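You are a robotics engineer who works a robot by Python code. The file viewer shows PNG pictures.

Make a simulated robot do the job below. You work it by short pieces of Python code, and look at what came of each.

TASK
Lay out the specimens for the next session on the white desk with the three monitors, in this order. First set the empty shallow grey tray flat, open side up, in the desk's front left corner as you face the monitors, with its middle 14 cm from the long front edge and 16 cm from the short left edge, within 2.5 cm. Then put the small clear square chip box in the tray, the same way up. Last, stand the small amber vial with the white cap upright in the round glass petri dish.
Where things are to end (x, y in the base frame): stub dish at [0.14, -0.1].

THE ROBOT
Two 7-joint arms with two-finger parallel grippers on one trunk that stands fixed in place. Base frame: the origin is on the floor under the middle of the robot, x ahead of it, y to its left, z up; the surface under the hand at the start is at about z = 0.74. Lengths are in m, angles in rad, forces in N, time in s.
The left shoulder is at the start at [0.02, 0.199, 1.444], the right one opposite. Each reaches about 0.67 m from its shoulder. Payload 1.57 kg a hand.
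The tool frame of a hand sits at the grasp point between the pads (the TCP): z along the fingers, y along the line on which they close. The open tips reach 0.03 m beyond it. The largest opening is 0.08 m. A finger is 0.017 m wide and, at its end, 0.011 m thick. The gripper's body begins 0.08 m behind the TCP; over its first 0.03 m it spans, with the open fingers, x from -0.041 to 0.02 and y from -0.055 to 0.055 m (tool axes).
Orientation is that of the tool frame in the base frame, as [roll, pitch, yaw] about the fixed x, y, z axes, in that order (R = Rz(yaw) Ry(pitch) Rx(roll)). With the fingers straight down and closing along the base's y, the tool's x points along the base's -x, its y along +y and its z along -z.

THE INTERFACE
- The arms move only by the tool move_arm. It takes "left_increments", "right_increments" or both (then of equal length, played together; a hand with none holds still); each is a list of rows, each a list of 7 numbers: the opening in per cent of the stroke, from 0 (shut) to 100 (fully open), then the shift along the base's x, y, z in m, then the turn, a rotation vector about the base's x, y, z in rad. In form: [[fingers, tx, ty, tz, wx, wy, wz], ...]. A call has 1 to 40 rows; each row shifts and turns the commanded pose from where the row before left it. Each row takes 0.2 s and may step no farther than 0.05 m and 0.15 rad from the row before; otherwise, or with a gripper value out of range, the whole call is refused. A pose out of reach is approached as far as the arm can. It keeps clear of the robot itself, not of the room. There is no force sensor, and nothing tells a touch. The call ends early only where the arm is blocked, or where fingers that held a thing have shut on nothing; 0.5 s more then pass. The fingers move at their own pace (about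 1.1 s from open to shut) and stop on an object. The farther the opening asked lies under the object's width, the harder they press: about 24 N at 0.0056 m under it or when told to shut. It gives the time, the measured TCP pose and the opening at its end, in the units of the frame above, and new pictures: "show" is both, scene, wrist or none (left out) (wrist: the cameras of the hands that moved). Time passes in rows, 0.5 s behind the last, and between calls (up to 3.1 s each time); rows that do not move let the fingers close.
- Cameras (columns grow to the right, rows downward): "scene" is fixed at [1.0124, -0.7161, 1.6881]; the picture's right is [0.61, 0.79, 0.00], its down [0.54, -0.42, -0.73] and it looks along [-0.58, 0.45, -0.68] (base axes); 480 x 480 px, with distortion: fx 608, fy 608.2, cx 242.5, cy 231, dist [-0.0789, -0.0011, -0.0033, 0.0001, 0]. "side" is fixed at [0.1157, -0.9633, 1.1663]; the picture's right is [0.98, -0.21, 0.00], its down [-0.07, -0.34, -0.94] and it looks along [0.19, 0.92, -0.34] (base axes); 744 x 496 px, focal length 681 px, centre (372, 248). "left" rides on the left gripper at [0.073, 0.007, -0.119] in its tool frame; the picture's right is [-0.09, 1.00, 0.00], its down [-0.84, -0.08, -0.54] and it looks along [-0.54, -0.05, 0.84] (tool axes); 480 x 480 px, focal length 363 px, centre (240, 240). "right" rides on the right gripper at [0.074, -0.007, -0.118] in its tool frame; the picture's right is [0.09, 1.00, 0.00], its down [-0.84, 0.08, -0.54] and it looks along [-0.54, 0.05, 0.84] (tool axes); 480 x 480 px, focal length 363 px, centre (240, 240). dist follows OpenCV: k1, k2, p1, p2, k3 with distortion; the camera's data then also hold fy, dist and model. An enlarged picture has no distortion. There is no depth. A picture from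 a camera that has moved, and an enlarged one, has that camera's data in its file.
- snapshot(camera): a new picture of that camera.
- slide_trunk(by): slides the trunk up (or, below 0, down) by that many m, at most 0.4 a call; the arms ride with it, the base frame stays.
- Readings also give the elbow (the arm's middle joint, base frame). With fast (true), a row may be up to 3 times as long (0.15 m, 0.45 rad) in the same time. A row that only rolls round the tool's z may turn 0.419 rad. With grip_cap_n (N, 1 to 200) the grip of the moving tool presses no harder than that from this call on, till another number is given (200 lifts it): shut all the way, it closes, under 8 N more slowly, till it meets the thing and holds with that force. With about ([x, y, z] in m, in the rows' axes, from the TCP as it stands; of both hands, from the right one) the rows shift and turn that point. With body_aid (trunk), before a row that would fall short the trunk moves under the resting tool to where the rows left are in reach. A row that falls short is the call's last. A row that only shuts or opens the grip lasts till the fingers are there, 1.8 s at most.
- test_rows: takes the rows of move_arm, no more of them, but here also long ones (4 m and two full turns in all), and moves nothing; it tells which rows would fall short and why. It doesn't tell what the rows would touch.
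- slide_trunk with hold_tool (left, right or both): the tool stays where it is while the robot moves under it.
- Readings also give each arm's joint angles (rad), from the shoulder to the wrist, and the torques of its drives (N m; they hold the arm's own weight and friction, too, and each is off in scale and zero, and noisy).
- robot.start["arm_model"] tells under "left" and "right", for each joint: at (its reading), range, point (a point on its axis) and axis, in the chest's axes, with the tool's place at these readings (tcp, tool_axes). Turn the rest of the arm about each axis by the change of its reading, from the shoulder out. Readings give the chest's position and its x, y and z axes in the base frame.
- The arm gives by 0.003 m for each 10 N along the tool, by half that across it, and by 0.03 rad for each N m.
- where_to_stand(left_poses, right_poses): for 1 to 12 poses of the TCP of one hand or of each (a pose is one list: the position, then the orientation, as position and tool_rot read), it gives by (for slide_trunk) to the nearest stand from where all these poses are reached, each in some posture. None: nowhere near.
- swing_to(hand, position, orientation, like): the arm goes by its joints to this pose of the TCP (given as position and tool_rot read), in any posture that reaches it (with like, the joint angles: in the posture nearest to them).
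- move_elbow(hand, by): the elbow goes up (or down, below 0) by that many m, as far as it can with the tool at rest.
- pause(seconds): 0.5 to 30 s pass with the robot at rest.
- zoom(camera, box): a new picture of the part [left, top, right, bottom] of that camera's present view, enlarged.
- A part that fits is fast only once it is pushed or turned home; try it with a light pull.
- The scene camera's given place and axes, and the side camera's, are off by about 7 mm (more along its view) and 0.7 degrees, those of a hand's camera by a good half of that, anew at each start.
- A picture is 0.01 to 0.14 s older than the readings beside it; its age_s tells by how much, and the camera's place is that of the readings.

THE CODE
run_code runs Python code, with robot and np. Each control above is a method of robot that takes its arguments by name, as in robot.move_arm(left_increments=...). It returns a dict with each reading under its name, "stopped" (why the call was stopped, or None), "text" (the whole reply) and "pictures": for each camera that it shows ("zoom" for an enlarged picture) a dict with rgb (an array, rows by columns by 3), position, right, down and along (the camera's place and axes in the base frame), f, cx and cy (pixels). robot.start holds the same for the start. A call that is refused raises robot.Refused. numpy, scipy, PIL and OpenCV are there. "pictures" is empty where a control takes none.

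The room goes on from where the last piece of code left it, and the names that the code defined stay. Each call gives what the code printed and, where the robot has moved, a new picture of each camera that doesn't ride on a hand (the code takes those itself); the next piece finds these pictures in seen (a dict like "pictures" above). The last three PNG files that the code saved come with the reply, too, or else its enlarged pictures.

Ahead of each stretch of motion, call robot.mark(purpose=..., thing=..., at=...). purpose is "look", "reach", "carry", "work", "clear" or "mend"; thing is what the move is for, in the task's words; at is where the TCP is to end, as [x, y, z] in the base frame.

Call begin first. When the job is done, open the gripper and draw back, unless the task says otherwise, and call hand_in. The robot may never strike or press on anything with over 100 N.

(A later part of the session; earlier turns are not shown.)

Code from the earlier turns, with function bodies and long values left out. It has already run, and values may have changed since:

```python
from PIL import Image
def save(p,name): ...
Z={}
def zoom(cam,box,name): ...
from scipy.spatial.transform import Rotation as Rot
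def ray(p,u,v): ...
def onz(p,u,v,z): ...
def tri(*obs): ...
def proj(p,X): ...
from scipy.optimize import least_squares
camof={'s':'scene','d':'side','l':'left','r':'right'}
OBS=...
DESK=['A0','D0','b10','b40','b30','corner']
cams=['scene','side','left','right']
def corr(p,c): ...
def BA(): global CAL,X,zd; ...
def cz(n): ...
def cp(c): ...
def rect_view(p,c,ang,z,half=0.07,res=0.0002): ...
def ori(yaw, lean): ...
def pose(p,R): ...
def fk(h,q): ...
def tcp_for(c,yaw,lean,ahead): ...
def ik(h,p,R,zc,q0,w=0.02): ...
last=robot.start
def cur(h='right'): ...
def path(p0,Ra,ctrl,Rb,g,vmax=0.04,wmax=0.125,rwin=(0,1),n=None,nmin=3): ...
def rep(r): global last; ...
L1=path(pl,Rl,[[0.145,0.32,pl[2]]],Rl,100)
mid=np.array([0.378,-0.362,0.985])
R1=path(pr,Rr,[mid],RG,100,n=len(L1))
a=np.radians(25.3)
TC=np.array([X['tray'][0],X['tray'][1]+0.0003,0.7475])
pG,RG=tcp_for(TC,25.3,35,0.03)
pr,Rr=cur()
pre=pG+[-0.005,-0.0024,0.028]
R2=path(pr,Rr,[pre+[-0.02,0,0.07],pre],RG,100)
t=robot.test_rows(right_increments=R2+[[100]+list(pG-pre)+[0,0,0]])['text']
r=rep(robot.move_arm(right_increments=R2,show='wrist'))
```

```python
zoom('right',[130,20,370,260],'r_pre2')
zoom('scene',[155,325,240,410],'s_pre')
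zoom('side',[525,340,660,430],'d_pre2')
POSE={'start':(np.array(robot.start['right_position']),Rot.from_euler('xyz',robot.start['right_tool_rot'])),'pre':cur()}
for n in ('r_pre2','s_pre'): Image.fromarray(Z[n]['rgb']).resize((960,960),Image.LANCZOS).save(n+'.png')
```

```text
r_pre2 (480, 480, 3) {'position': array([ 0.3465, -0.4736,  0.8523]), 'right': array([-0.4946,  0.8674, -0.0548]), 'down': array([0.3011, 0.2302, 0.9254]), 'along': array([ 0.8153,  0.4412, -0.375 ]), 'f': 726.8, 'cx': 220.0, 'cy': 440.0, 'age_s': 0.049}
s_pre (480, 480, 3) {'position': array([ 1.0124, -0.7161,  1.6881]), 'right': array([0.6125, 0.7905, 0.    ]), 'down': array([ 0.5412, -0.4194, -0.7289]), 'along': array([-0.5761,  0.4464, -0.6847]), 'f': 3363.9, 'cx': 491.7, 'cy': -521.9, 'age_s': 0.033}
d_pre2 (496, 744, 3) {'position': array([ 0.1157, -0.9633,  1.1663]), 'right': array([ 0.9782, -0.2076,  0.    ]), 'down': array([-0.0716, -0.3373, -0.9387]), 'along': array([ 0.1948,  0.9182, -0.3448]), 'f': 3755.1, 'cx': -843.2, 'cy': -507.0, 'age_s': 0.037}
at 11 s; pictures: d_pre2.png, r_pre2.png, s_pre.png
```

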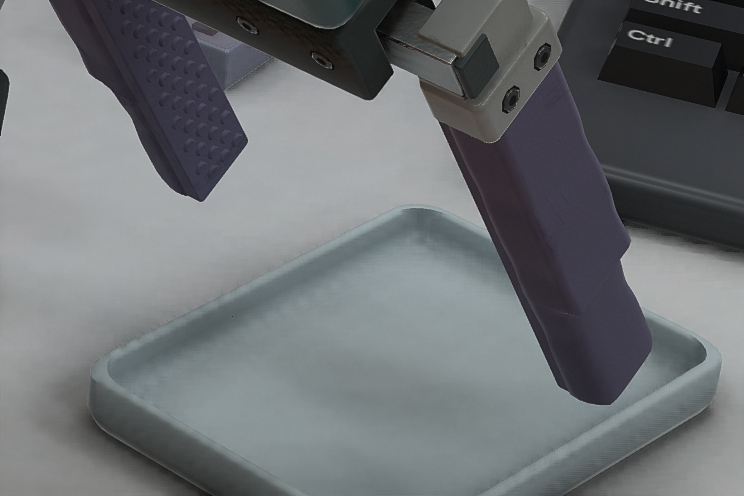

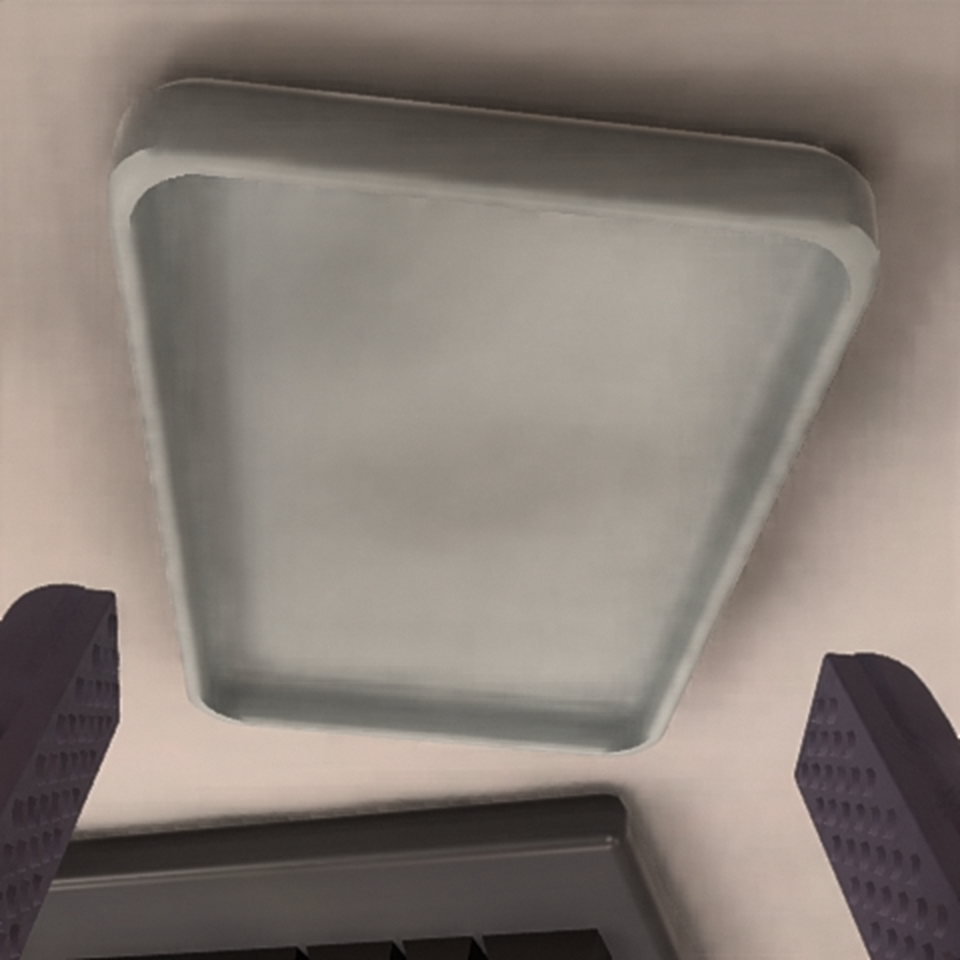

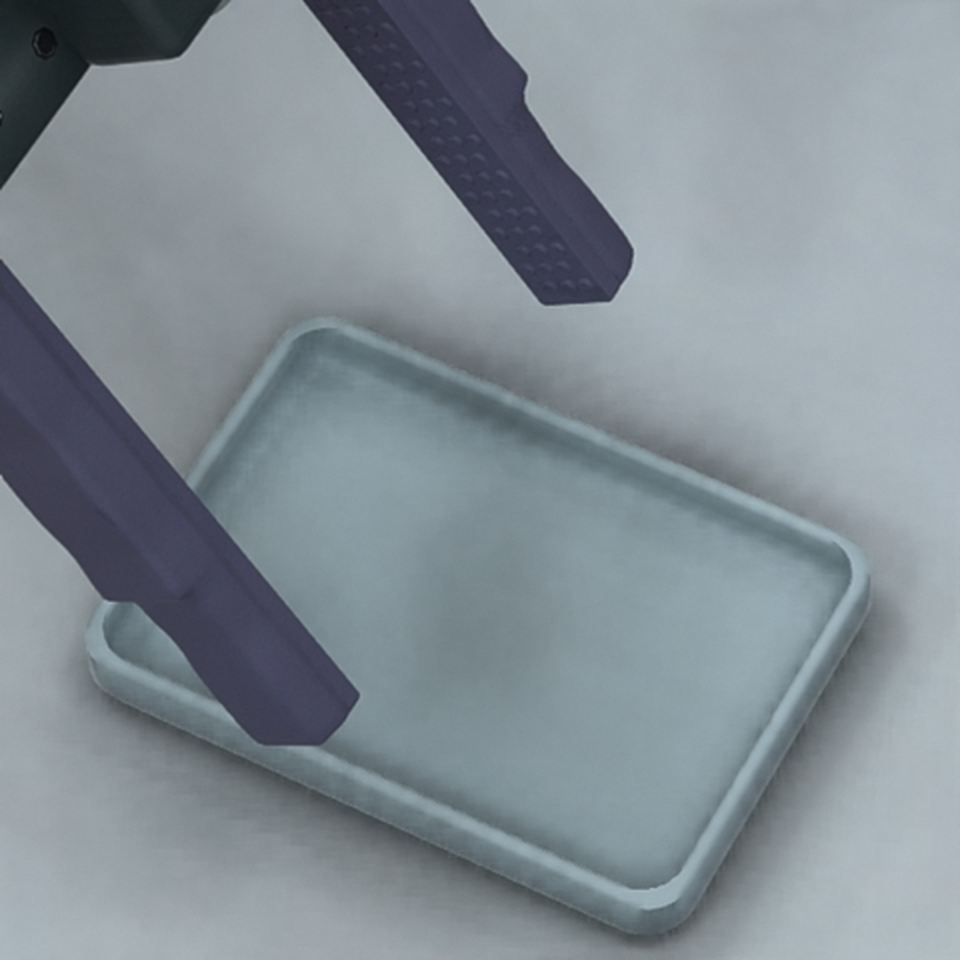

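```python
OBS['g1']=[('r_pre2',412.5,327),('s_pre',271.5,152.5),('d_pre2',201,202)]
OBS['g2']=[('r_pre2',397.5,388),('s_pre',305.5,150.5),('d_pre2',248,141)]
OBS['g3']=[('r_pre2',57.5,296),('d_pre2',559,385)]
OBS['g4']=[('r_pre2',59.5,359.5),('s_pre',180,348)]
FING={'f1':('start',1,1),'f2':('start',-1,1),'g1':('pre',1,1),'g2':('pre',-1,1),'g3':('pre',1,-1),'g4':('pre',-1,-1)}
E=[]
def ed(n,sc,ax,sg,top,*pts):
    for u,v in pts:E.append((n,u/sc,v/sc,ax,sg,top))
ed('r_pre2',2,1,-1,1,(114,240),(150,460),(186,680));ed('r_pre2',2,1,1,1,(868,300),(770,510),(670,720));ed('r_pre2',2,0,1,1,(260,727),(600,754));ed('r_pre2',2,0,-1,0,(220,79),(790,143))
ed('s_pre',2,1,1,1,(360,323),(835,532));ed('s_pre',2,0,-1,1,(280,338),(190,478));ed('s_pre',2,1,-1,0,(110,698),(620,928));ed('s_pre',2,0,1,0,(690,917),(860,622))
ed('d_tray',1,1,1,1,(145,224),(350,118));ed('d_tray',1,0,1,1,(400,118),(590,211));ed('d_tray',1,0,-1,0,(140,282),(335,396));ed('d_tray',1,1,-1,0,(380,394),(590,267))
ed('r_tray2',1,1,1,1,(425,20),(430,210));ed('r_tray2',1,1,-1,1,(38,10),(78,180));ed('r_tray2',1,0,1,1,(140,231),(390,254))
def BA2():
    global CAL,X,zd,TR,FG
    names=[k for k in OBS if k!='tray']
    x0=np.concatenate([np.concatenate([CAL[c] for c in cams]),[0.741],[0.481,-0.403,0.44,0.109,0.074,0.0105],[0.0085,0.04,0.03]]+[tri(*[(cz(n),u,v) for n,u,v in OBS[k]])[0] for k in names])
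    used={o[0] for k in names for o in OBS[k]}|{e[0] for e in E}
    def res(x):
        C={c:x[6*i:6*i+6] for i,c in enumerate(cams)};r=[]
        for c in cams:
            s=1 if c in('scene','side') else 0.55
            r+=list(C[c][:3]/(np.array([.004,.004,.007])*s))+list(C[c][3:]/(0.008*s))
        r.append((x[24]-0.74)/0.005);T=x[25:31];F=x[31:34]
        r+=list((F-[0.0085,0.04,0.03])/[0.001,0.0005,0.0007])
        ZZ={n:corr(Z[n],C[camof[n[0]]]) for n in used}
        for i,k in enumerate(names):
            Xk=x[34+3*i:37+3*i]
            for n,u,v in OBS[k]: r+=list((proj(ZZ[n],Xk)-[u,v])/(2.5 if k=='dish' or k[0]=='p' else 1.3))
            if k in FING:
                ps,sx,sy=FING[k];p,R=POSE[ps];r+=list((Xk-p-R.apply(F*[sx,sy,1]))/0.0006)
            if k in DESK: r.append((Xk[2]-x[24])/0.0005)
        ax=np.array([[np.cos(T[2]),np.sin(T[2])],[-np.sin(T[2]),np.cos(T[2])]])
        for n,u,v,a,sg,top in E:
            w=onz(ZZ[n],u,v,x[24]+top*T[5]);r.append(((w[:2]-T[:2])@ax[a]-sg*T[3+a]/2)/0.0005)
        return np.array(r)
    s=least_squares(res,x0,loss='soft_l1',x_scale=0.01,max_nfev=60)
    CAL={c:s.x[6*i:6*i+6] for i,c in enumerate(cams)};zd=s.x[24];TR=s.x[25:31];FG=s.x[31:34]
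    X.update({k:s.x[34+3*i:37+3*i] for i,k in enumerate(names)})
    print('cost',s.cost,'desk',zd,'tray',TR,np.degrees(TR[2]),'finger',FG);print(CAL);print(s.fun[-len(E):].round(1))
    for k in names:
        if k[0] not in 'pABCD':print(k,X[k],[round(float(np.linalg.norm(proj(cz(n),X[k])-[u,v])),1) for n,u,v in OBS[k]])
BA2()
ax=np.array([[np.cos(TR[2]),np.sin(TR[2])],[-np.sin(TR[2]),np.cos(TR[2])]])
for k in ('g1','g2','g3','g4'):print(k,ax@(X[k][:2]-TR[:2]),X[k][2]-zd)
```

```text
cost 53.65920544000053 desk 0.7407260492543127 tray [ 0.482  -0.4048  0.4438  0.1089  0.0744  0.0101] 25.430338383317366 finger [0.0081 0.0405 0.0297]
{'scene': array([ 0.0038, -0.002 ,  0.0014, -0.0026,  0.0006,  0.0073]), 'side': array([ 0.0024,  0.0043, -0.0111, -0.0022, -0.0084, -0.0038]), 'left': array([-0.0025,  0.0012,  0.003 , -0.0008,  0.0005, -0.0072]), 'right': array([-0.0028,  0.0073, -0.0062,  0.0073, -0.0024, -0.0083])}
[-0.4 -0.7 -1.1  0.1  0.1 -0.6  1.6 -1.4 -0.9 -0.9  1.1 -0.9 -1.   0.8
  0.7  1.3 -0.4 -1.5 -1.2 -0.6 -0.5 -0.2  0.8  1.4  1.   0.6  1.8  1.
 -0.  -2.1  3.2  1.5]
cap [ 0.5413 -0.2127  0.7884] [0.7, 0.4, 0.9, 0.8, 0.5]
bot1 [ 0.5171 -0.1584  0.8059] [0.7, 1.2, 1.9]
bot2 [ 0.4792 -0.1347  0.8066] [0.0, 0.0]
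c1 [ 0.4987 -0.2594  0.7512] [1.3, 0.3, 0.9, 0.4]
c2 [ 0.5045 -0.2555  0.7513] [1.0, 0.5, 0.4, 0.1]
c3 [ 0.506  -0.2698  0.7511] [0.5, 0.1, 0.2, 0.6]
c4 [ 0.5116 -0.266   0.7512] [0.3, 0.0, 0.4, 0.4]
b1 [ 0.4884 -0.2547  0.7634] [1.3, 1.1, 0.9]
b2 [ 0.5141 -0.2367  0.7628] [0.7, 1.7, 1.6, 2.3]
b3 [ 0.5324 -0.2626  0.7627] [1.9, 2.9, 1.1, 0.9]
b4 [ 0.5056 -0.2803  0.763 ] [0.2, 0.4]
b10 [ 0.4883 -0.2546  0.7402] [0.7, 0.6, 0.5]
b40 [ 0.5062 -0.2804  0.7399] [1.3, 0.8, 0.4, 1.1]
b30 [ 0.5315 -0.2629  0.74  ] [0.9, 0.6]
corner [-0.0727 -0.0864  0.741 ] [0.9, 0.6]
dish [0.1818 0.0324 0.7547] [0.0, 0.0]
f1 [ 0.2295 -0.2162  0.9736] [3.0, 1.4, 1.3]
f2 [ 0.2452 -0.2162  0.9736] [0.7, 0.3]
g1 [ 0.453  -0.3706  0.7699] [1.2, 0.3, 0.2]
g2 [ 0.465  -0.3649  0.7793] [2.1, 0.2, 0.5]
g3 [ 0.4882 -0.4445  0.7704] [0.7, 0.5]
g4 [ 0.5006 -0.4386  0.7795] [0.4, 0.5]
g1 [-0.0115  0.0433] 0.029155153344565976
g2 [0.0018 0.0433] 0.038533878144290656
g3 [-0.0114 -0.0385] 0.029686365847204854
g4 [ 0.0023 -0.0386] 0.03874192790944042
at 11 s; pictures: none, as the robot has not moved
```

```python
pr,Rr=cur()
d=np.r_[ax[0]*0.009-ax[1]*0.0024,-0.0268]
R3=path(pr,Rr,[pr+[d[0],d[1],-0.008],pr+d],Rr,100,n=6)
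robot.mark(purpose='reach',thing='shallow grey tray',at=[float(v) for v in pr+d])
r=rep(robot.move_arm(right_increments=R3));print(pr+d)
zoom('right',[90,70,390,370],'r_g');zoom('side',[520,340,690,460],'d_g');zoom('scene',[155,335,240,420],'s_g')
```

```text
clock: 12.4
left_position: [0.1455, 0.3212, 0.6914]
left_tool_rot: [3.141, 0.001, 3.141]
left_width: 0.0799
left_joint angles: [-0.86, 1.075, 0.237, 2.297, 0.86, -1.325, 0.541]
left_joint torques: [0.67, 3.73, 2.78, 1.94, 0.0, 0.0, 0.01]
left_elbow: [-0.0486, 0.4139, 0.9714]
right_position: [0.4706, -0.4103, 0.7725]
right_tool_rot: [-3.14, 0.614, -2.698]
right_width: 0.0801
right_joint angles: [0.815, 0.82, -0.386, 0.773, 1.293, -1.157, -0.894]
right_joint torques: [8.22, 4.31, 2.47, 2.53, 0.24, 0.35, 0.07]
right_elbow: [0.1609, -0.3659, 0.9607]
right joints allow a turn about the tool's z of: [4.014, -2.094]
trunk travel left (down, up): [-0.434, 0.806]
chest position: [0.0, -0.0006, 1.0616]
chest axes: [[1.0, 0.0, 0.0], [0.0, 1.0, 0.0], [0.0, 0.0, 1.0]]
[ 0.4708 -0.4105  0.7724]
r_g (480, 480, 3) {'position': array([ 0.3568, -0.4715,  0.8276]), 'right': array([-0.4939,  0.8678, -0.0552]), 'down': array([0.3034, 0.2314, 0.9243]), 'along': array([ 0.8149,  0.4397, -0.3776]), 'f': 581.5, 'cx': 240.0, 'cy': 272.0, 'age_s': 0.033}
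d_g (496, 744, 3) {'position': array([ 0.1157, -0.9633,  1.1663]), 'right': array([ 0.9782, -0.2076,  0.    ]), 'down': array([-0.0716, -0.3373, -0.9387]), 'along': array([ 0.1948,  0.9182, -0.3448]), 'f': 2816.3, 'cx': -591.1, 'cy': -380.3, 'age_s': 0.021}
s_g (480, 480, 3) {'position': array([ 1.0124, -0.7161,  1.6881]), 'right': array([0.6125, 0.7905, 0.    ]), 'down': array([ 0.5412, -0.4194, -0.7289]), 'along': array([-0.5761,  0.4464, -0.6847]), 'f': 3353.9, 'cx': 490.9, 'cy': -575.8, 'age_s': 0.05}
at 12 s; pictures: scene, side, r_g.png, d_g.png, s_g.png
```

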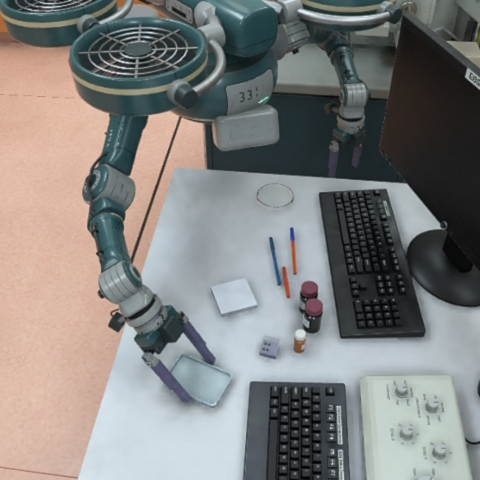

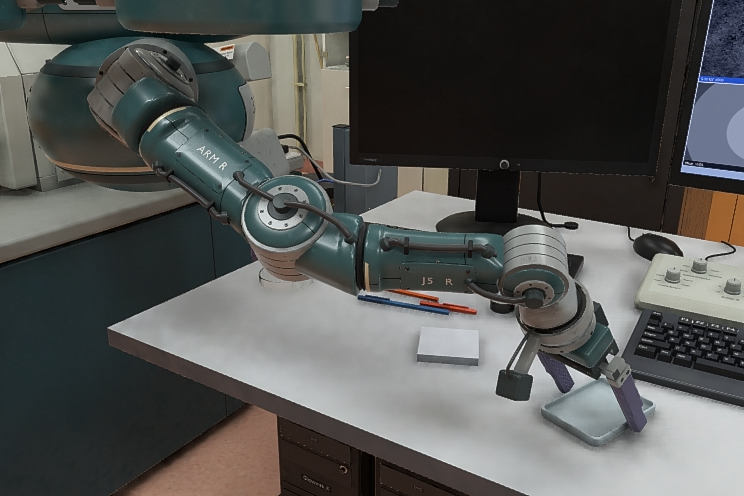

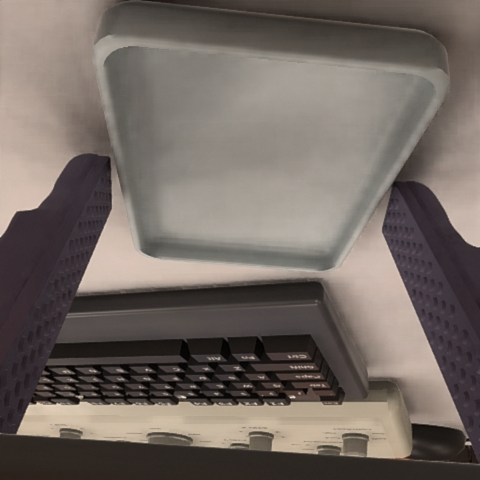

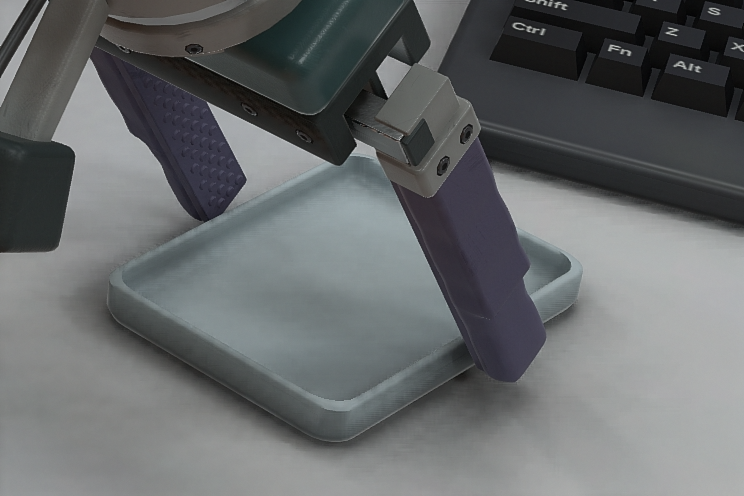

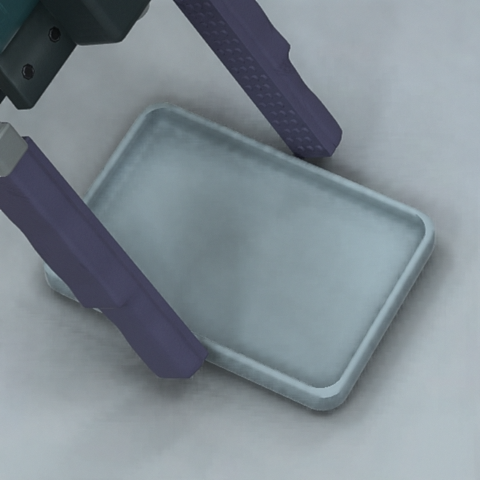

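```python
pr,Rr=cur()
e_f=np.array([np.cos(np.radians(-44.65)),np.sin(np.radians(-44.65))]);e_l=np.array([-e_f[1],e_f[0]])
print('goal from corner',X['corner'][:2]+0.16*e_f+0.14*e_l)
GOAL=np.array([0.1402,-0.0993])
dR=Rot.from_euler('z',np.radians(135.35)-TR[2])
pT=np.r_[GOAL,0]+dR.apply(pr-np.r_[TR[:2],0]);RT=dR*Rr
up=np.array([0,0,1.])
R4=path(pr,Rr,[pr+0.06*up,pT+0.06*up,pT+0.012*up],RT,0,rwin=(0.04,0.95))
print(len(R4),pT,robot.test_rows(right_increments=R4+[[0,0,0,-0.012,0,0,0]])['text'])
q=np.array(last['right_joint angles']);p=pr.copy();R=Rr
for row in R4:
    p=p+row[1:4];R=Rot.from_rotvec(row[4:])*R
    q,e1,e2,el,wr=ik('right',p,R,1.0616,q);print(p,q.round(2),el,wr)
```

```text
goal from corner [ 0.1395 -0.0992]
21 [ 0.1493 -0.1081  0.7725] every row is in reach
[ 0.4687 -0.4085  0.7848] [ 0.8   0.85 -0.38  0.85  1.3  -1.18 -0.84] [ 0.1555 -0.3719  0.9636] [ 0.3594 -0.4601  0.9565]
[ 0.4572 -0.3977  0.8022] [ 0.72  0.92 -0.36  1.03  1.33 -1.23 -0.76] [ 0.1396 -0.3832  0.9635] [ 0.3501 -0.4539  0.9739]
[ 0.436  -0.3778  0.8153] [ 0.62  1.   -0.32  1.23  1.41 -1.27 -0.74] [ 0.1195 -0.3952  0.9643] [ 0.3351 -0.4444  0.9869]
[ 0.4161 -0.359   0.822 ] [ 0.53  1.05 -0.28  1.36  1.48 -1.3  -0.76] [ 0.1048 -0.403   0.9664] [ 0.3229 -0.4361  0.9937]
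[ 0.3976 -0.3416  0.8261] [ 0.46  1.09 -0.25  1.46  1.55 -1.32 -0.81] [ 0.0942 -0.4082  0.9689] [ 0.3136 -0.4287  0.9978]
[ 0.3803 -0.3254  0.8287] [ 0.41  1.12 -0.23  1.53  1.61 -1.34 -0.87] [ 0.0866 -0.4117  0.9712] [ 0.3067 -0.4213  1.0004]
[ 0.3638 -0.3098  0.8305] [ 0.37  1.14 -0.21  1.59  1.65 -1.37 -0.93] [ 0.0814 -0.414   0.9729] [ 0.3017 -0.4136  1.0021]
[ 0.3478 -0.2949  0.8315] [ 0.34  1.15 -0.21  1.65  1.7  -1.4  -0.99] [ 0.078  -0.4153  0.9738] [ 0.2981 -0.4051  1.0032]
[ 0.3323 -0.2802  0.8322] [ 0.32  1.16 -0.21  1.7   1.73 -1.44 -1.05] [ 0.0763 -0.4158  0.974 ] [ 0.2956 -0.3954  1.0039]
[ 0.3169 -0.2657  0.8325] [ 0.32  1.16 -0.22  1.75  1.75 -1.48 -1.1 ] [ 0.0759 -0.4156  0.9732] [ 0.2938 -0.3844  1.0042]
[ 0.3015 -0.2513  0.8325] [ 0.32  1.15 -0.23  1.8   1.77 -1.51 -1.15] [ 0.0766 -0.4147  0.9716] [ 0.2923 -0.3719  1.0042]
[ 0.286  -0.2367  0.8322] [ 0.33  1.14 -0.26  1.85  1.78 -1.55 -1.19] [ 0.0784 -0.4132  0.969 ] [ 0.2908 -0.3575  1.0039]
[ 0.2702 -0.2219  0.8317] [ 0.34  1.12 -0.29  1.9   1.78 -1.59 -1.22] [ 0.0811 -0.4108  0.9654] [ 0.2889 -0.3413  1.0033]
[ 0.2539 -0.2066  0.8307] [ 0.36  1.09 -0.32  1.96  1.78 -1.63 -1.24] [ 0.0848 -0.4075  0.9607] [ 0.2862 -0.3231  1.0024]
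[ 0.2369 -0.1906  0.8292] [ 0.38  1.06 -0.36  2.03  1.77 -1.66 -1.26] [ 0.0893 -0.403   0.9547] [ 0.2822 -0.3027  1.0009]
[ 0.2188 -0.1735  0.8269] [ 0.4   1.02 -0.41  2.09  1.75 -1.7  -1.26] [ 0.0947 -0.397   0.9473] [ 0.2765 -0.2799  0.9986]
[ 0.1992 -0.1551  0.8231] [ 0.42  0.97 -0.47  2.16  1.73 -1.72 -1.25] [ 0.1006 -0.389   0.938 ] [ 0.2682 -0.2545  0.9948]
[ 0.1776 -0.1348  0.8164] [ 0.43  0.9  -0.55  2.23  1.68 -1.74 -1.22] [ 0.1062 -0.3781  0.9261] [ 0.2565 -0.2265  0.988 ]
[ 0.1605 -0.1187  0.8066] [ 0.42  0.85 -0.61  2.28  1.62 -1.75 -1.21] [ 0.1085 -0.368   0.915 ] [ 0.2455 -0.2048  0.9782]
[ 0.1509 -0.1096  0.7936] [ 0.38  0.82 -0.66  2.3   1.55 -1.72 -1.21] [ 0.104  -0.3636  0.9076] [ 0.2367 -0.1949  0.9653]
[ 0.1493 -0.1081  0.7845] [ 0.36  0.82 -0.67  2.28  1.52 -1.71 -1.23] [ 0.1005 -0.3627  0.9048] [ 0.2351 -0.1934  0.9562]
at 12 s; pictures: scene, side
```

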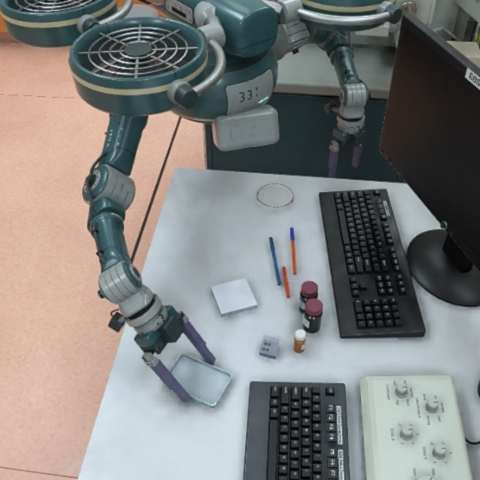

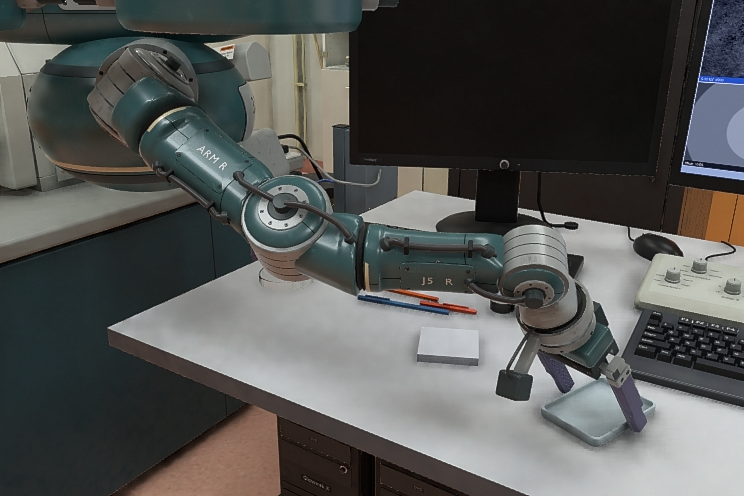

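```python
def rep(r):
    global last
    last=r;print('stopped:',r['stopped'],*[l for l in r['text'].split('\n') if not l.startswith(('left','trunk','chest axes'))],sep='\n')
    return r
r=rep(robot.move_arm(right_increments=[[0,0,0,0,0,0,0]],grip_cap_n=20))
zoom('right',[90,70,390,370],'r_g2');zoom('side',[520,340,690,460],'d_g2')
```

```text
stopped:
None
clock: 13.4
right_position: [0.4706, -0.4103, 0.7725]
right_tool_rot: [-3.14, 0.614, -2.698]
right_width: 0.0741
right_joint angles: [0.815, 0.82, -0.386, 0.773, 1.293, -1.157, -0.892]
right_joint torques: [8.88, 4.45, 2.47, 2.18, 0.29, 0.27, 0.02]
right_elbow: [0.1609, -0.3659, 0.9607]
right joints allow a turn about the tool's z of: [4.014, -2.094]
chest position: [0.0, -0.0006, 1.0616]
r_g2 (480, 480, 3) {'position': array([ 0.3568, -0.4714,  0.8276]), 'right': array([-0.4938,  0.8679, -0.055 ]), 'down': array([0.3035, 0.2313, 0.9243]), 'along': array([ 0.815 ,  0.4397, -0.3776]), 'f': 581.5, 'cx': 240.0, 'cy': 272.0, 'age_s': 0.033}
d_g2 (496, 744, 3) {'position': array([ 0.1157, -0.9633,  1.1663]), 'right': array([ 0.9782, -0.2076,  0.    ]), 'down': array([-0.0716, -0.3373, -0.9387]), 'along': array([ 0.1948,  0.9182, -0.3448]), 'f': 2816.3, 'cx': -591.1, 'cy': -380.3, 'age_s': 0.021}
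at 13 s; pictures: scene, side, r_g2.png, d_g2.png
```

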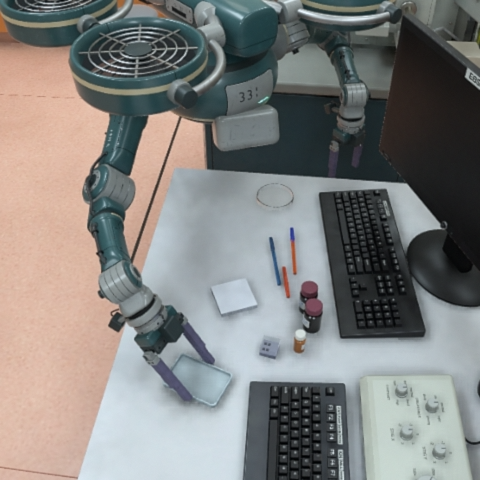

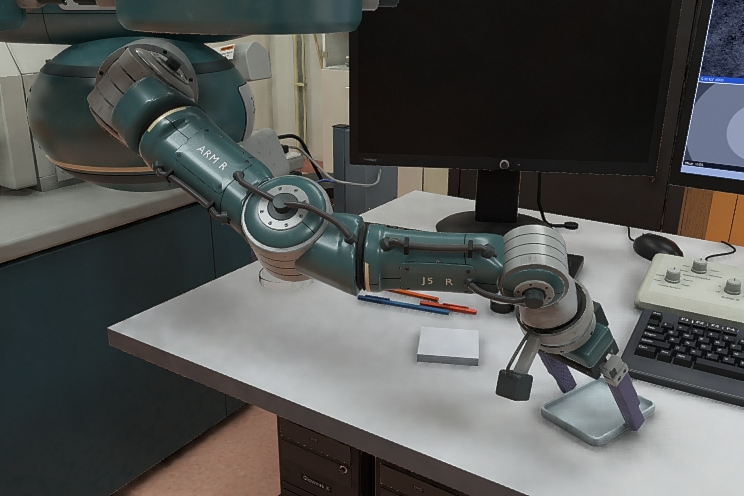

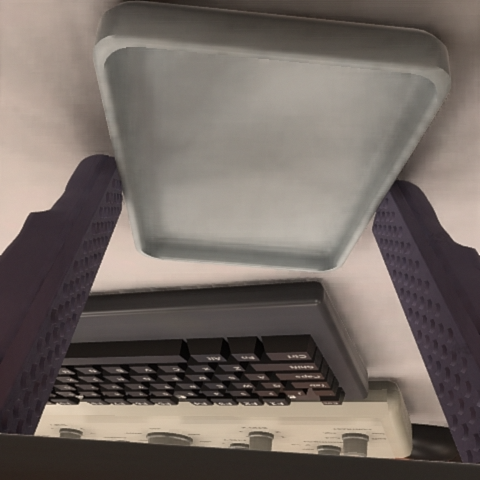

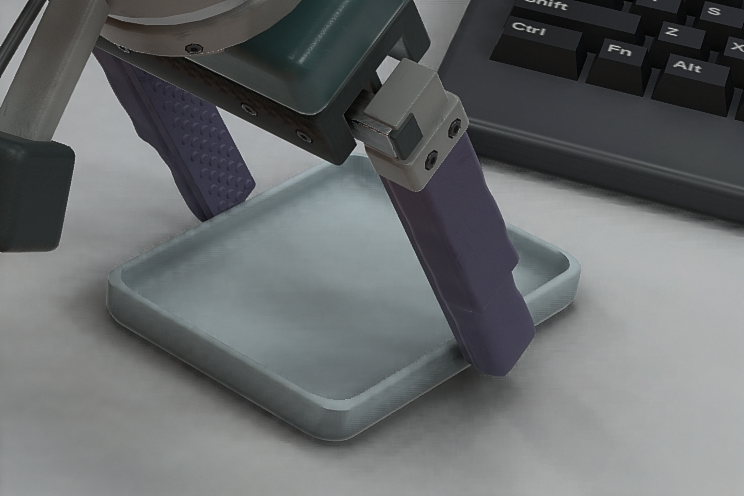

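```python
robot.mark(purpose='carry',thing='shallow grey tray',at=[float(v) for v in pT])
r=rep(robot.move_arm(right_increments=R4));print(pT,RT.as_euler('xyz'))
zoom('right',[90,70,390,370],'r_c');zoom('side',[190,280,370,400],'d_c');zoom('scene',[170,165,270,265],'s_c')
```

```text
stopped:
None
clock: 18.0
right_position: [0.1485, -0.1074, 0.7854]
right_tool_rot: [-3.137, 0.61, -0.778]
right_width: 0.074
right_joint angles: [0.353, 0.822, -0.668, 2.292, 1.515, -1.703, -1.225]
right_joint torques: [4.39, 2.55, 2.67, 2.17, 0.38, 0.23, 0.05]
right_elbow: [0.1016, -0.3589, 0.9059]
right joints allow a turn about the tool's z of: [4.189, -1.745]
chest position: [0.0, -0.0006, 1.0616]
[ 0.1493 -0.1081  0.7725] [-3.14    0.614  -0.7795]
r_c (480, 480, 3) {'position': array([ 0.2441, -0.1945,  0.839 ]), 'right': array([-0.6475, -0.7599, -0.0575]), 'down': array([-0.323 ,  0.2053,  0.9239]), 'along': array([-0.6903,  0.6167, -0.3783]), 'f': 581.5, 'cx': 240.0, 'cy': 272.0, 'age_s': 0.035}
d_c (496, 744, 3) {'position': array([ 0.1157, -0.9633,  1.1663]), 'right': array([ 0.9782, -0.2076,  0.    ]), 'down': array([-0.0716, -0.3373, -0.9387]), 'along': array([ 0.1948,  0.9182, -0.3448]), 'f': 2816.3, 'cx': 752.3, 'cy': -132.3, 'age_s': 0.023}
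s_c (480, 480, 3) {'position': array([ 1.0124, -0.7161,  1.6881]), 'right': array([0.6125, 0.7905, 0.    ]), 'down': array([ 0.5412, -0.4194, -0.7289]), 'along': array([-0.5761,  0.4464, -0.6847]), 'f': 2915.0, 'cx': 348.1, 'cy': 316.5, 'age_s': 0.02}
at 18 s; pictures: scene, side, r_c.png, d_c.png, s_c.png
```

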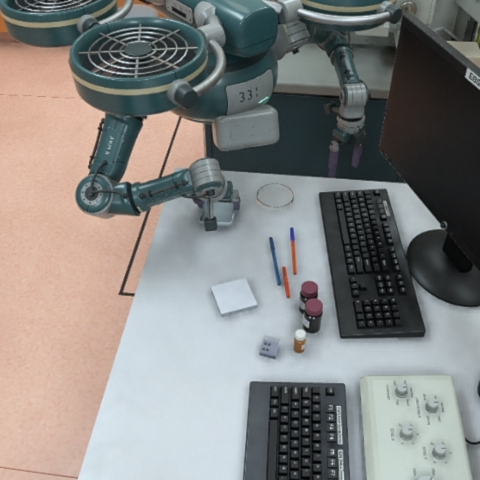

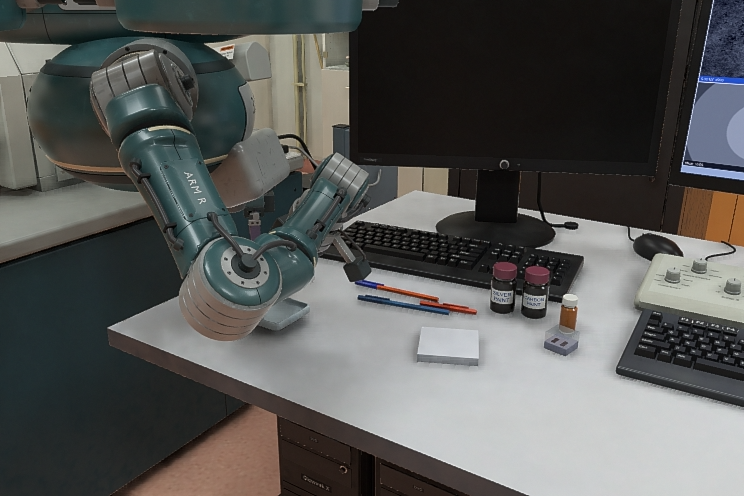

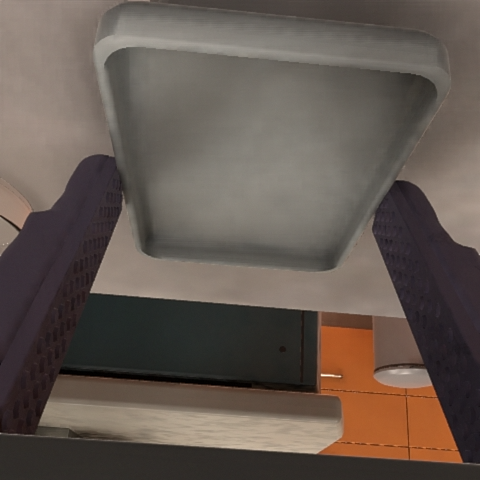

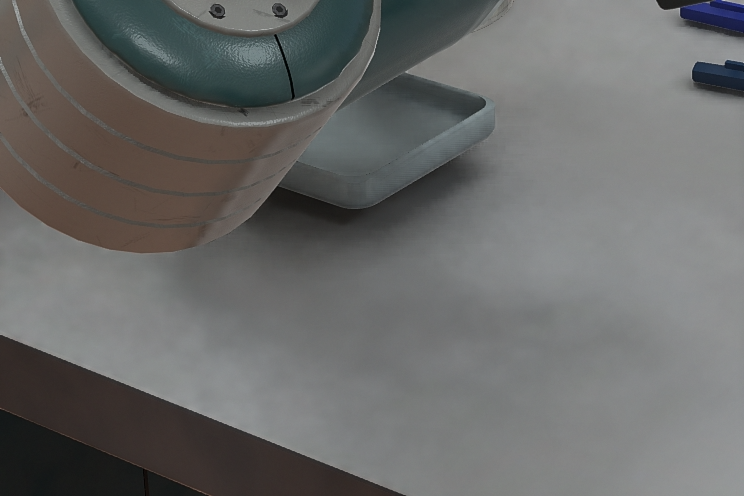

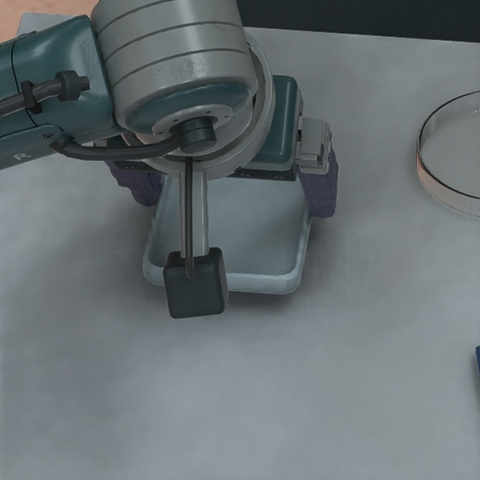

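```python
pr,Rr=cur()
rows=[[0,0,0,dz,0,0,0] for dz in (-0.005,-0.0045,-0.0023,-0.001)]
r=rep(robot.move_arm(right_increments=rows))
zoom('right',[90,70,390,370],'r_c2')
assert r['stopped'] is None and abs(last['right_position'][2]-pT[2])<0.002
robot.mark(purpose='clear',thing='shallow grey tray',at=[float(v) for v in last['right_position']])
r=rep(robot.move_arm(right_increments=[[100,0,0,0,0,0,0]]))
zoom('right',[90,70,390,370],'r_c3');zoom('side',[190,280,370,400],'d_c3')
```

```text
stopped:
None
clock: 19.1
right_position: [0.1487, -0.1082, 0.7735]
right_tool_rot: [-3.136, 0.613, -0.779]
right_width: 0.074
right_joint angles: [0.33, 0.822, -0.684, 2.264, 1.484, -1.682, -1.264]
right_joint torques: [4.23, 1.81, 1.61, 1.36, 0.03, 0.0, 0.0]
right_elbow: [0.0942, -0.3621, 0.9023]
right joints allow a turn about the tool's z of: [4.189, -1.745]
chest position: [0.0, -0.0006, 1.0617]
r_c2 (480, 480, 3) {'position': array([ 0.2447, -0.1945,  0.8286]), 'right': array([-0.6491, -0.7587, -0.0561]), 'down': array([-0.32  ,  0.2054,  0.9248]), 'along': array([-0.6902,  0.6182, -0.3761]), 'f': 581.5, 'cx': 240.0, 'cy': 272.0, 'age_s': 0.036}
stopped:
None
clock: 19.7
right_position: [0.1492, -0.1094, 0.773]
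right_tool_rot: [-3.14, 0.614, -0.782]
right_width: 0.08
right_joint angles: [0.33, 0.82, -0.688, 2.26, 1.48, -1.682, -1.265]
right_joint torques: [4.09, 2.33, 2.53, 1.89, 0.4, 0.19, 0.0]
right_elbow: [0.0949, -0.3626, 0.9005]
right joints allow a turn about the tool's z of: [4.189, -1.745]
chest position: [0.0, -0.0006, 1.0616]
r_c3 (480, 480, 3) {'position': array([ 0.2452, -0.1942,  0.8264]), 'right': array([-0.6488, -0.759 , -0.0552]), 'down': array([-0.3213,  0.2073,  0.9241]), 'along': array([-0.6898,  0.6172, -0.3783]), 'f': 581.5, 'cx': 240.0, 'cy': 272.0, 'age_s': 0.036}
d_c3 (496, 744, 3) {'position': array([ 0.1157, -0.9633,  1.1663]), 'right': array([ 0.9782, -0.2076,  0.    ]), 'down': array([-0.0716, -0.3373, -0.9387]), 'along': array([ 0.1948,  0.9182, -0.3448]), 'f': 2816.3, 'cx': 752.3, 'cy': -132.3, 'age_s': 0.024}
at 20 s; pictures: scene, side, r_c2.png, r_c3.png, d_c3.png
```

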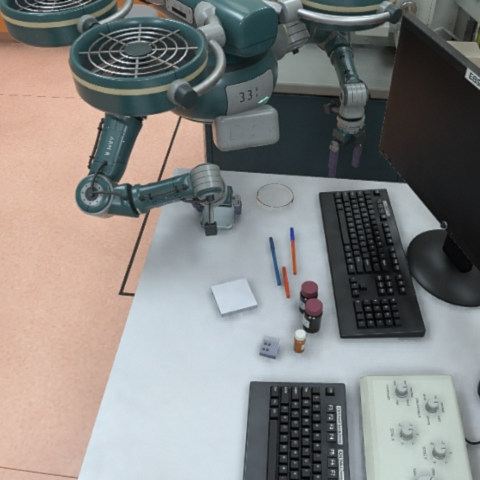

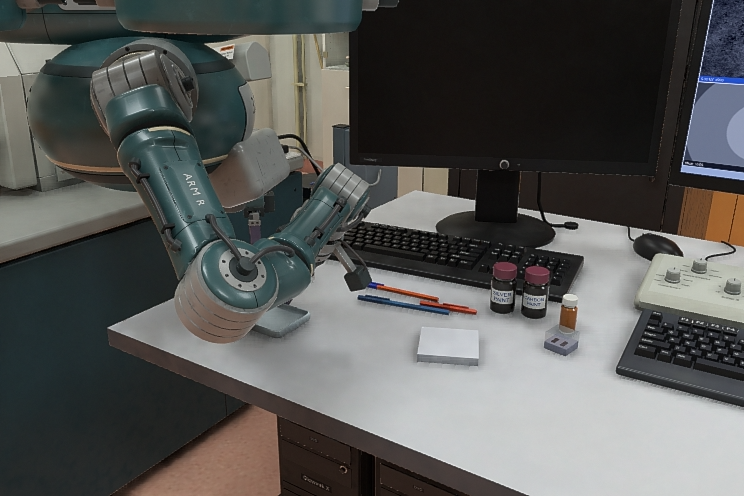

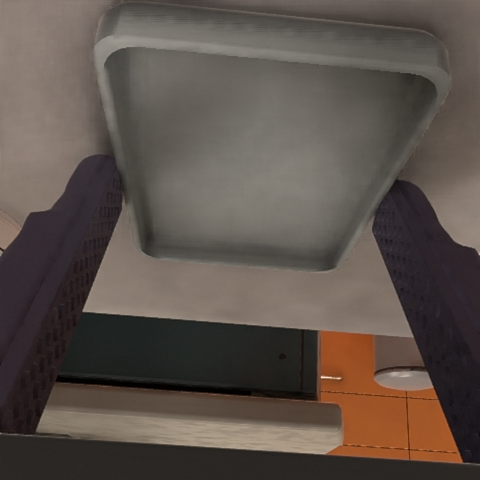

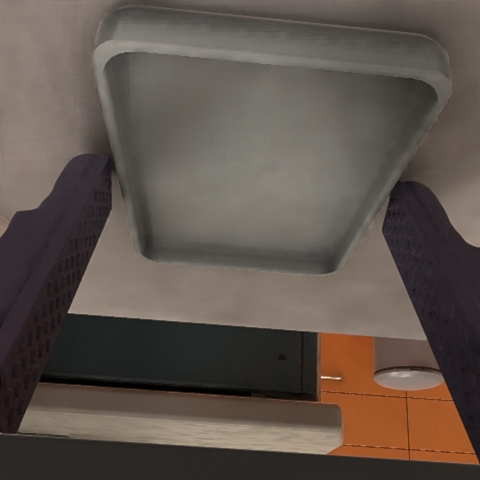

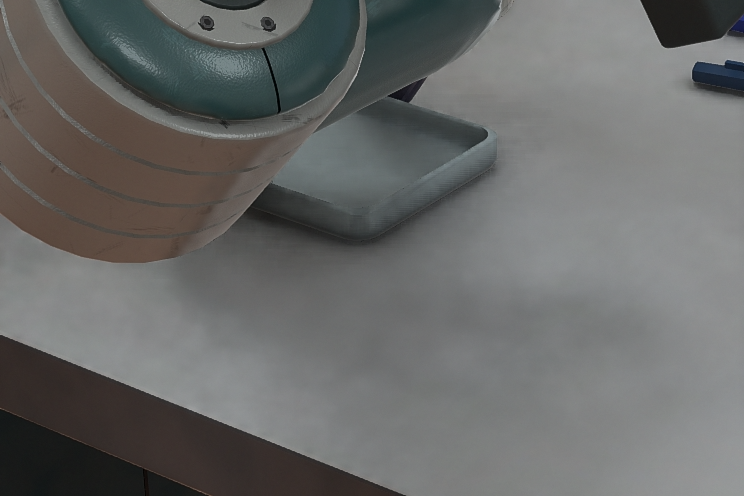

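```python
pr,Rr=cur()
BC=np.array([0.5101,-0.2587,0.7517])
pB,RB=tcp_for(BC,34.7,35,0.0265)
hB=np.array([np.cos(np.radians(34.7)),np.sin(np.radians(34.7)),0])
preB=pB-0.012*hB+0.03*up
R5=path(pr,Rr,[pr+0.02*up,pr+0.06*up,preB+0.03*up-0.012*hB,preB],RB,62,rwin=(0.06,0.95))
for row in R5[:4]:row[0]=100
print(np.array(R5[:4]))
t=robot.test_rows(right_increments=R5+[[62]+list(pB-preB)+[0,0,0]])['text'];print(t)
assert 'every row' in t
robot.mark(purpose='reach',thing='clear square chip box',at=[float(v) for v in pB])
r=rep(robot.move_arm(right_increments=R5));print(preB,RB.as_euler('xyz'))
zoom('right',[140,60,350,270],'r_b');zoom('scene',[175,170,255,250],'s_t');zoom('scene',[225,290,325,390],'s_b')
for k in ('b1','b2','b3','b4','b10','b40','c1','c3','cap'):print(k,proj(cz('r_b'),X[k]))
```

```text
[[100.      -0.       0.       0.013   -0.       0.      -0.    ]
 [100.       0.      -0.       0.0249  -0.0001   0.      -0.0306]
 [100.       0.023   -0.012    0.0142  -0.0002   0.0001  -0.104 ]
 [100.       0.0244  -0.0128   0.0036  -0.0002   0.0001  -0.1132]]
every row is in reach
stopped:
None
clock: 23.9
right_position: [0.4884, -0.2728, 0.8042]
right_tool_rot: [-3.137, 0.612, -2.535]
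right_width: 0.0499
right_joint angles: [0.775, 0.71, -0.463, 1.243, 1.134, -1.251, -0.51]
right_joint torques: [9.0, 3.37, 3.1, 2.64, 0.11, 0.48, 0.07]
right_elbow: [0.1679, -0.3461, 0.9435]
right joints allow a turn about the tool's z of: [4.712, -2.443]
chest position: [0.0, -0.0006, 1.0616]
[ 0.4877 -0.2742  0.8034] [-3.1416  0.6109 -2.536 ]
r_b (480, 480, 3) {'position': array([ 0.3867, -0.3517,  0.8565]), 'right': array([-0.6296,  0.7749, -0.0554]), 'down': array([0.2607, 0.2779, 0.9246]), 'along': array([ 0.7319,  0.5676, -0.377 ]), 'f': 830.7, 'cx': 228.6, 'cy': 411.4, 'age_s': 0.038}
s_t (480, 480, 3) {'position': array([ 1.0124, -0.7161,  1.6881]), 'right': array([0.6125, 0.7905, 0.    ]), 'down': array([ 0.5412, -0.4194, -0.7289]), 'along': array([-0.5761,  0.4464, -0.6847]), 'f': 3644.6, 'cx': 405.0, 'cy': 365.5, 'age_s': 0.022}
s_b (480, 480, 3) {'position': array([ 1.0124, -0.7161,  1.6881]), 'right': array([0.6125, 0.7905, 0.    ]), 'down': array([ 0.5412, -0.4194, -0.7289]), 'along': array([-0.5761,  0.4464, -0.6847]), 'f': 2877.6, 'cx': 84.7, 'cy': -279.7, 'age_s': 0.022}
b1 [325.176  224.3991]
b2 [301.7809 298.4991]
b3 [170.5107 286.0738]
b4 [175.4519 206.3516]
b10 [327.6136 134.5979]
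b40 [183.297  118.6529]
c1 [276.9565 188.8072]
c3 [218.4693 182.4701]
cap [293.4444 449.9909]
at 24 s; pictures: scene, side, r_b.png, s_t.png, s_b.png
```

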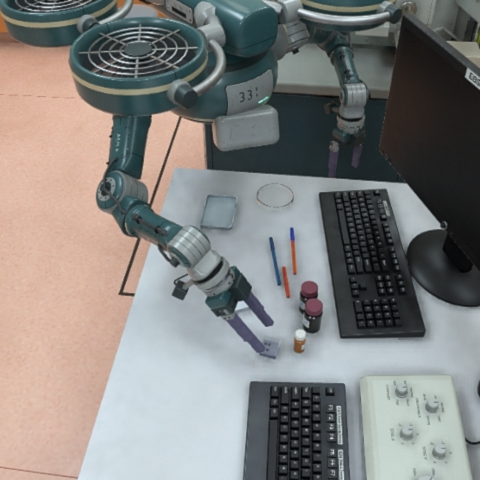

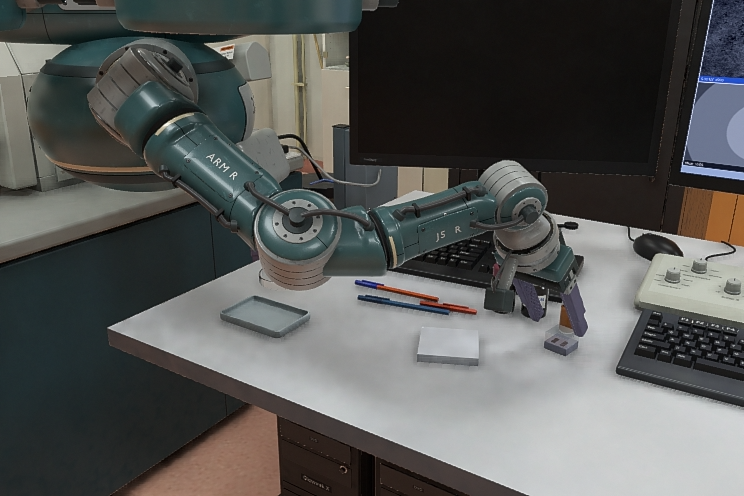

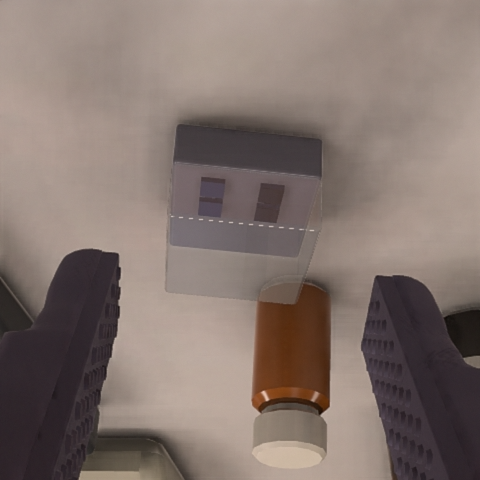

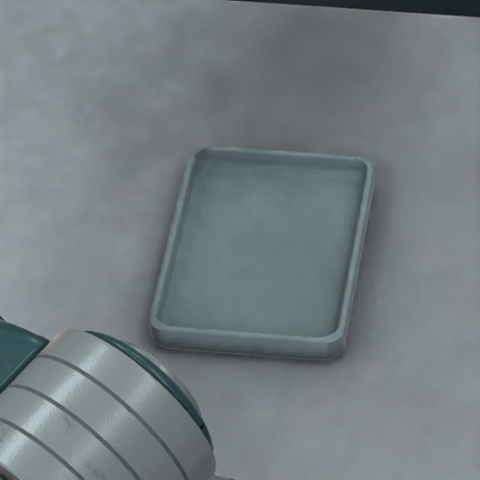

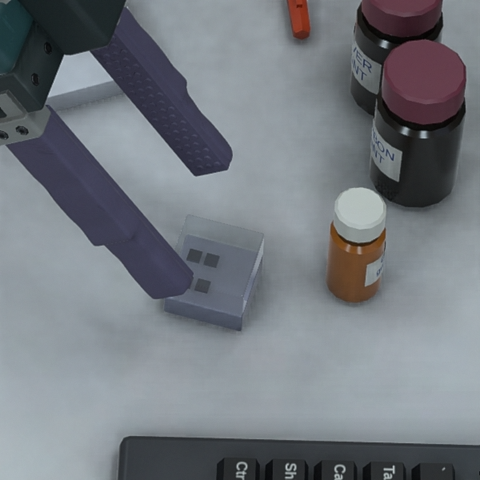

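```python
pr,Rr=cur()
cs=np.array([onz(cz('s_t'),u,v,zd+0.0101) for u,v in [(193,145),(377,157),(341,344),(147,330)]]);TCEN=cs.mean(0)
print('tray',TCEN,'from left edge',(TCEN-X['corner'])[:2]@e_f,'from front',(TCEN-X['corner'])[:2]@e_l)
for sx,uv in ((1,(194,176)),(-1,(228,169))):
    g=pr+Rr.apply([sx*FG[0],0.0254,FG[2]]);print(g,onz(cz('s_b'),*uv,g[2])-g)
dd=np.mean([onz(cz('r_b'),u,v,X[k][2])-X[k] for k,u,v in [('b10',322,139),('b40',177,124),('b2',297,304),('b3',165,292)]],0);print('box shift',dd)
nB=np.cross(up,hB)
pB2=pB+nB*(dd@nB)
R6=path(pr,Rr,[pB2],RB,62,n=5)
r=rep(robot.move_arm(right_increments=R6));print(pB2)
zoom('right',[140,90,350,300],'r_b1')
assert r['stopped'] is None and np.linalg.norm(cur()[0]-pB2)<0.003
r=rep(robot.move_arm(right_increments=[[0,0,0,0,0,0,0]],grip_cap_n=12))
zoom('right',[140,90,350,300],'r_b2');zoom('side',[500,280,620,360],'d_b2')
```

```text
tray [ 0.1391 -0.1022  0.7508] from left edge 0.16180190285717483 from front 0.13763258341640322
[ 0.4826 -0.2461  0.7751] [-0.0003 -0.0006 -0.    ]
[ 0.4936 -0.2385  0.7844] [-0.0002 -0.0003  0.    ]
box shift [0.0025 0.0004 0.    ]
stopped:
None
clock: 25.6
right_position: [0.4967, -0.2688, 0.7718]
right_tool_rot: [3.136, 0.611, -2.542]
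right_width: 0.0499
right_joint angles: [0.778, 0.641, -0.482, 1.098, 1.119, -1.171, -0.592]
right_joint torques: [9.76, 2.42, 3.17, 2.41, 0.29, 0.3, 0.0]
right_elbow: [0.1732, -0.3307, 0.9379]
right joints allow a turn about the tool's z of: [4.712, -2.443]
chest position: [0.0, -0.0006, 1.0616]
[ 0.4982 -0.2682  0.7734]
r_b1 (480, 480, 3) {'position': array([ 0.3947, -0.347 ,  0.8251]), 'right': array([-0.6279,  0.7768, -0.0482]), 'down': array([0.2664, 0.2727, 0.9245]), 'along': array([ 0.7313,  0.5676, -0.3781]), 'f': 830.7, 'cx': 228.6, 'cy': 342.9, 'age_s': 0.022}
stopped:
None
clock: 26.9
right_position: [0.4969, -0.2688, 0.7721]
right_tool_rot: [3.136, 0.611, -2.542]
right_width: 0.0316
right_joint angles: [0.778, 0.641, -0.482, 1.098, 1.119, -1.173, -0.592]
right_joint torques: [9.66, 2.93, 2.89, 2.45, 0.22, 0.37, 0.03]
right_elbow: [0.1732, -0.3307, 0.9379]
right joints allow a turn about the tool's z of: [4.712, -2.443]
chest position: [0.0, -0.0006, 1.0616]
r_b2 (480, 480, 3) {'position': array([ 0.3949, -0.347 ,  0.8253]), 'right': array([-0.628 ,  0.7768, -0.0479]), 'down': array([0.2662, 0.2723, 0.9247]), 'along': array([ 0.7313,  0.5679, -0.3777]), 'f': 830.7, 'cx': 228.6, 'cy': 342.9, 'age_s': 0.04}
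d_b2 (496, 744, 3) {'position': array([ 0.1157, -0.9633,  1.1663]), 'right': array([ 0.9782, -0.2076,  0.    ]), 'down': array([-0.0716, -0.3373, -0.9387]), 'along': array([ 0.1948,  0.9182, -0.3448]), 'f': 4224.5, 'cx': -793.6, 'cy': -198.4, 'age_s': 0.028}
at 27 s; pictures: scene, side, r_b1.png, r_b2.png, d_b2.png
```

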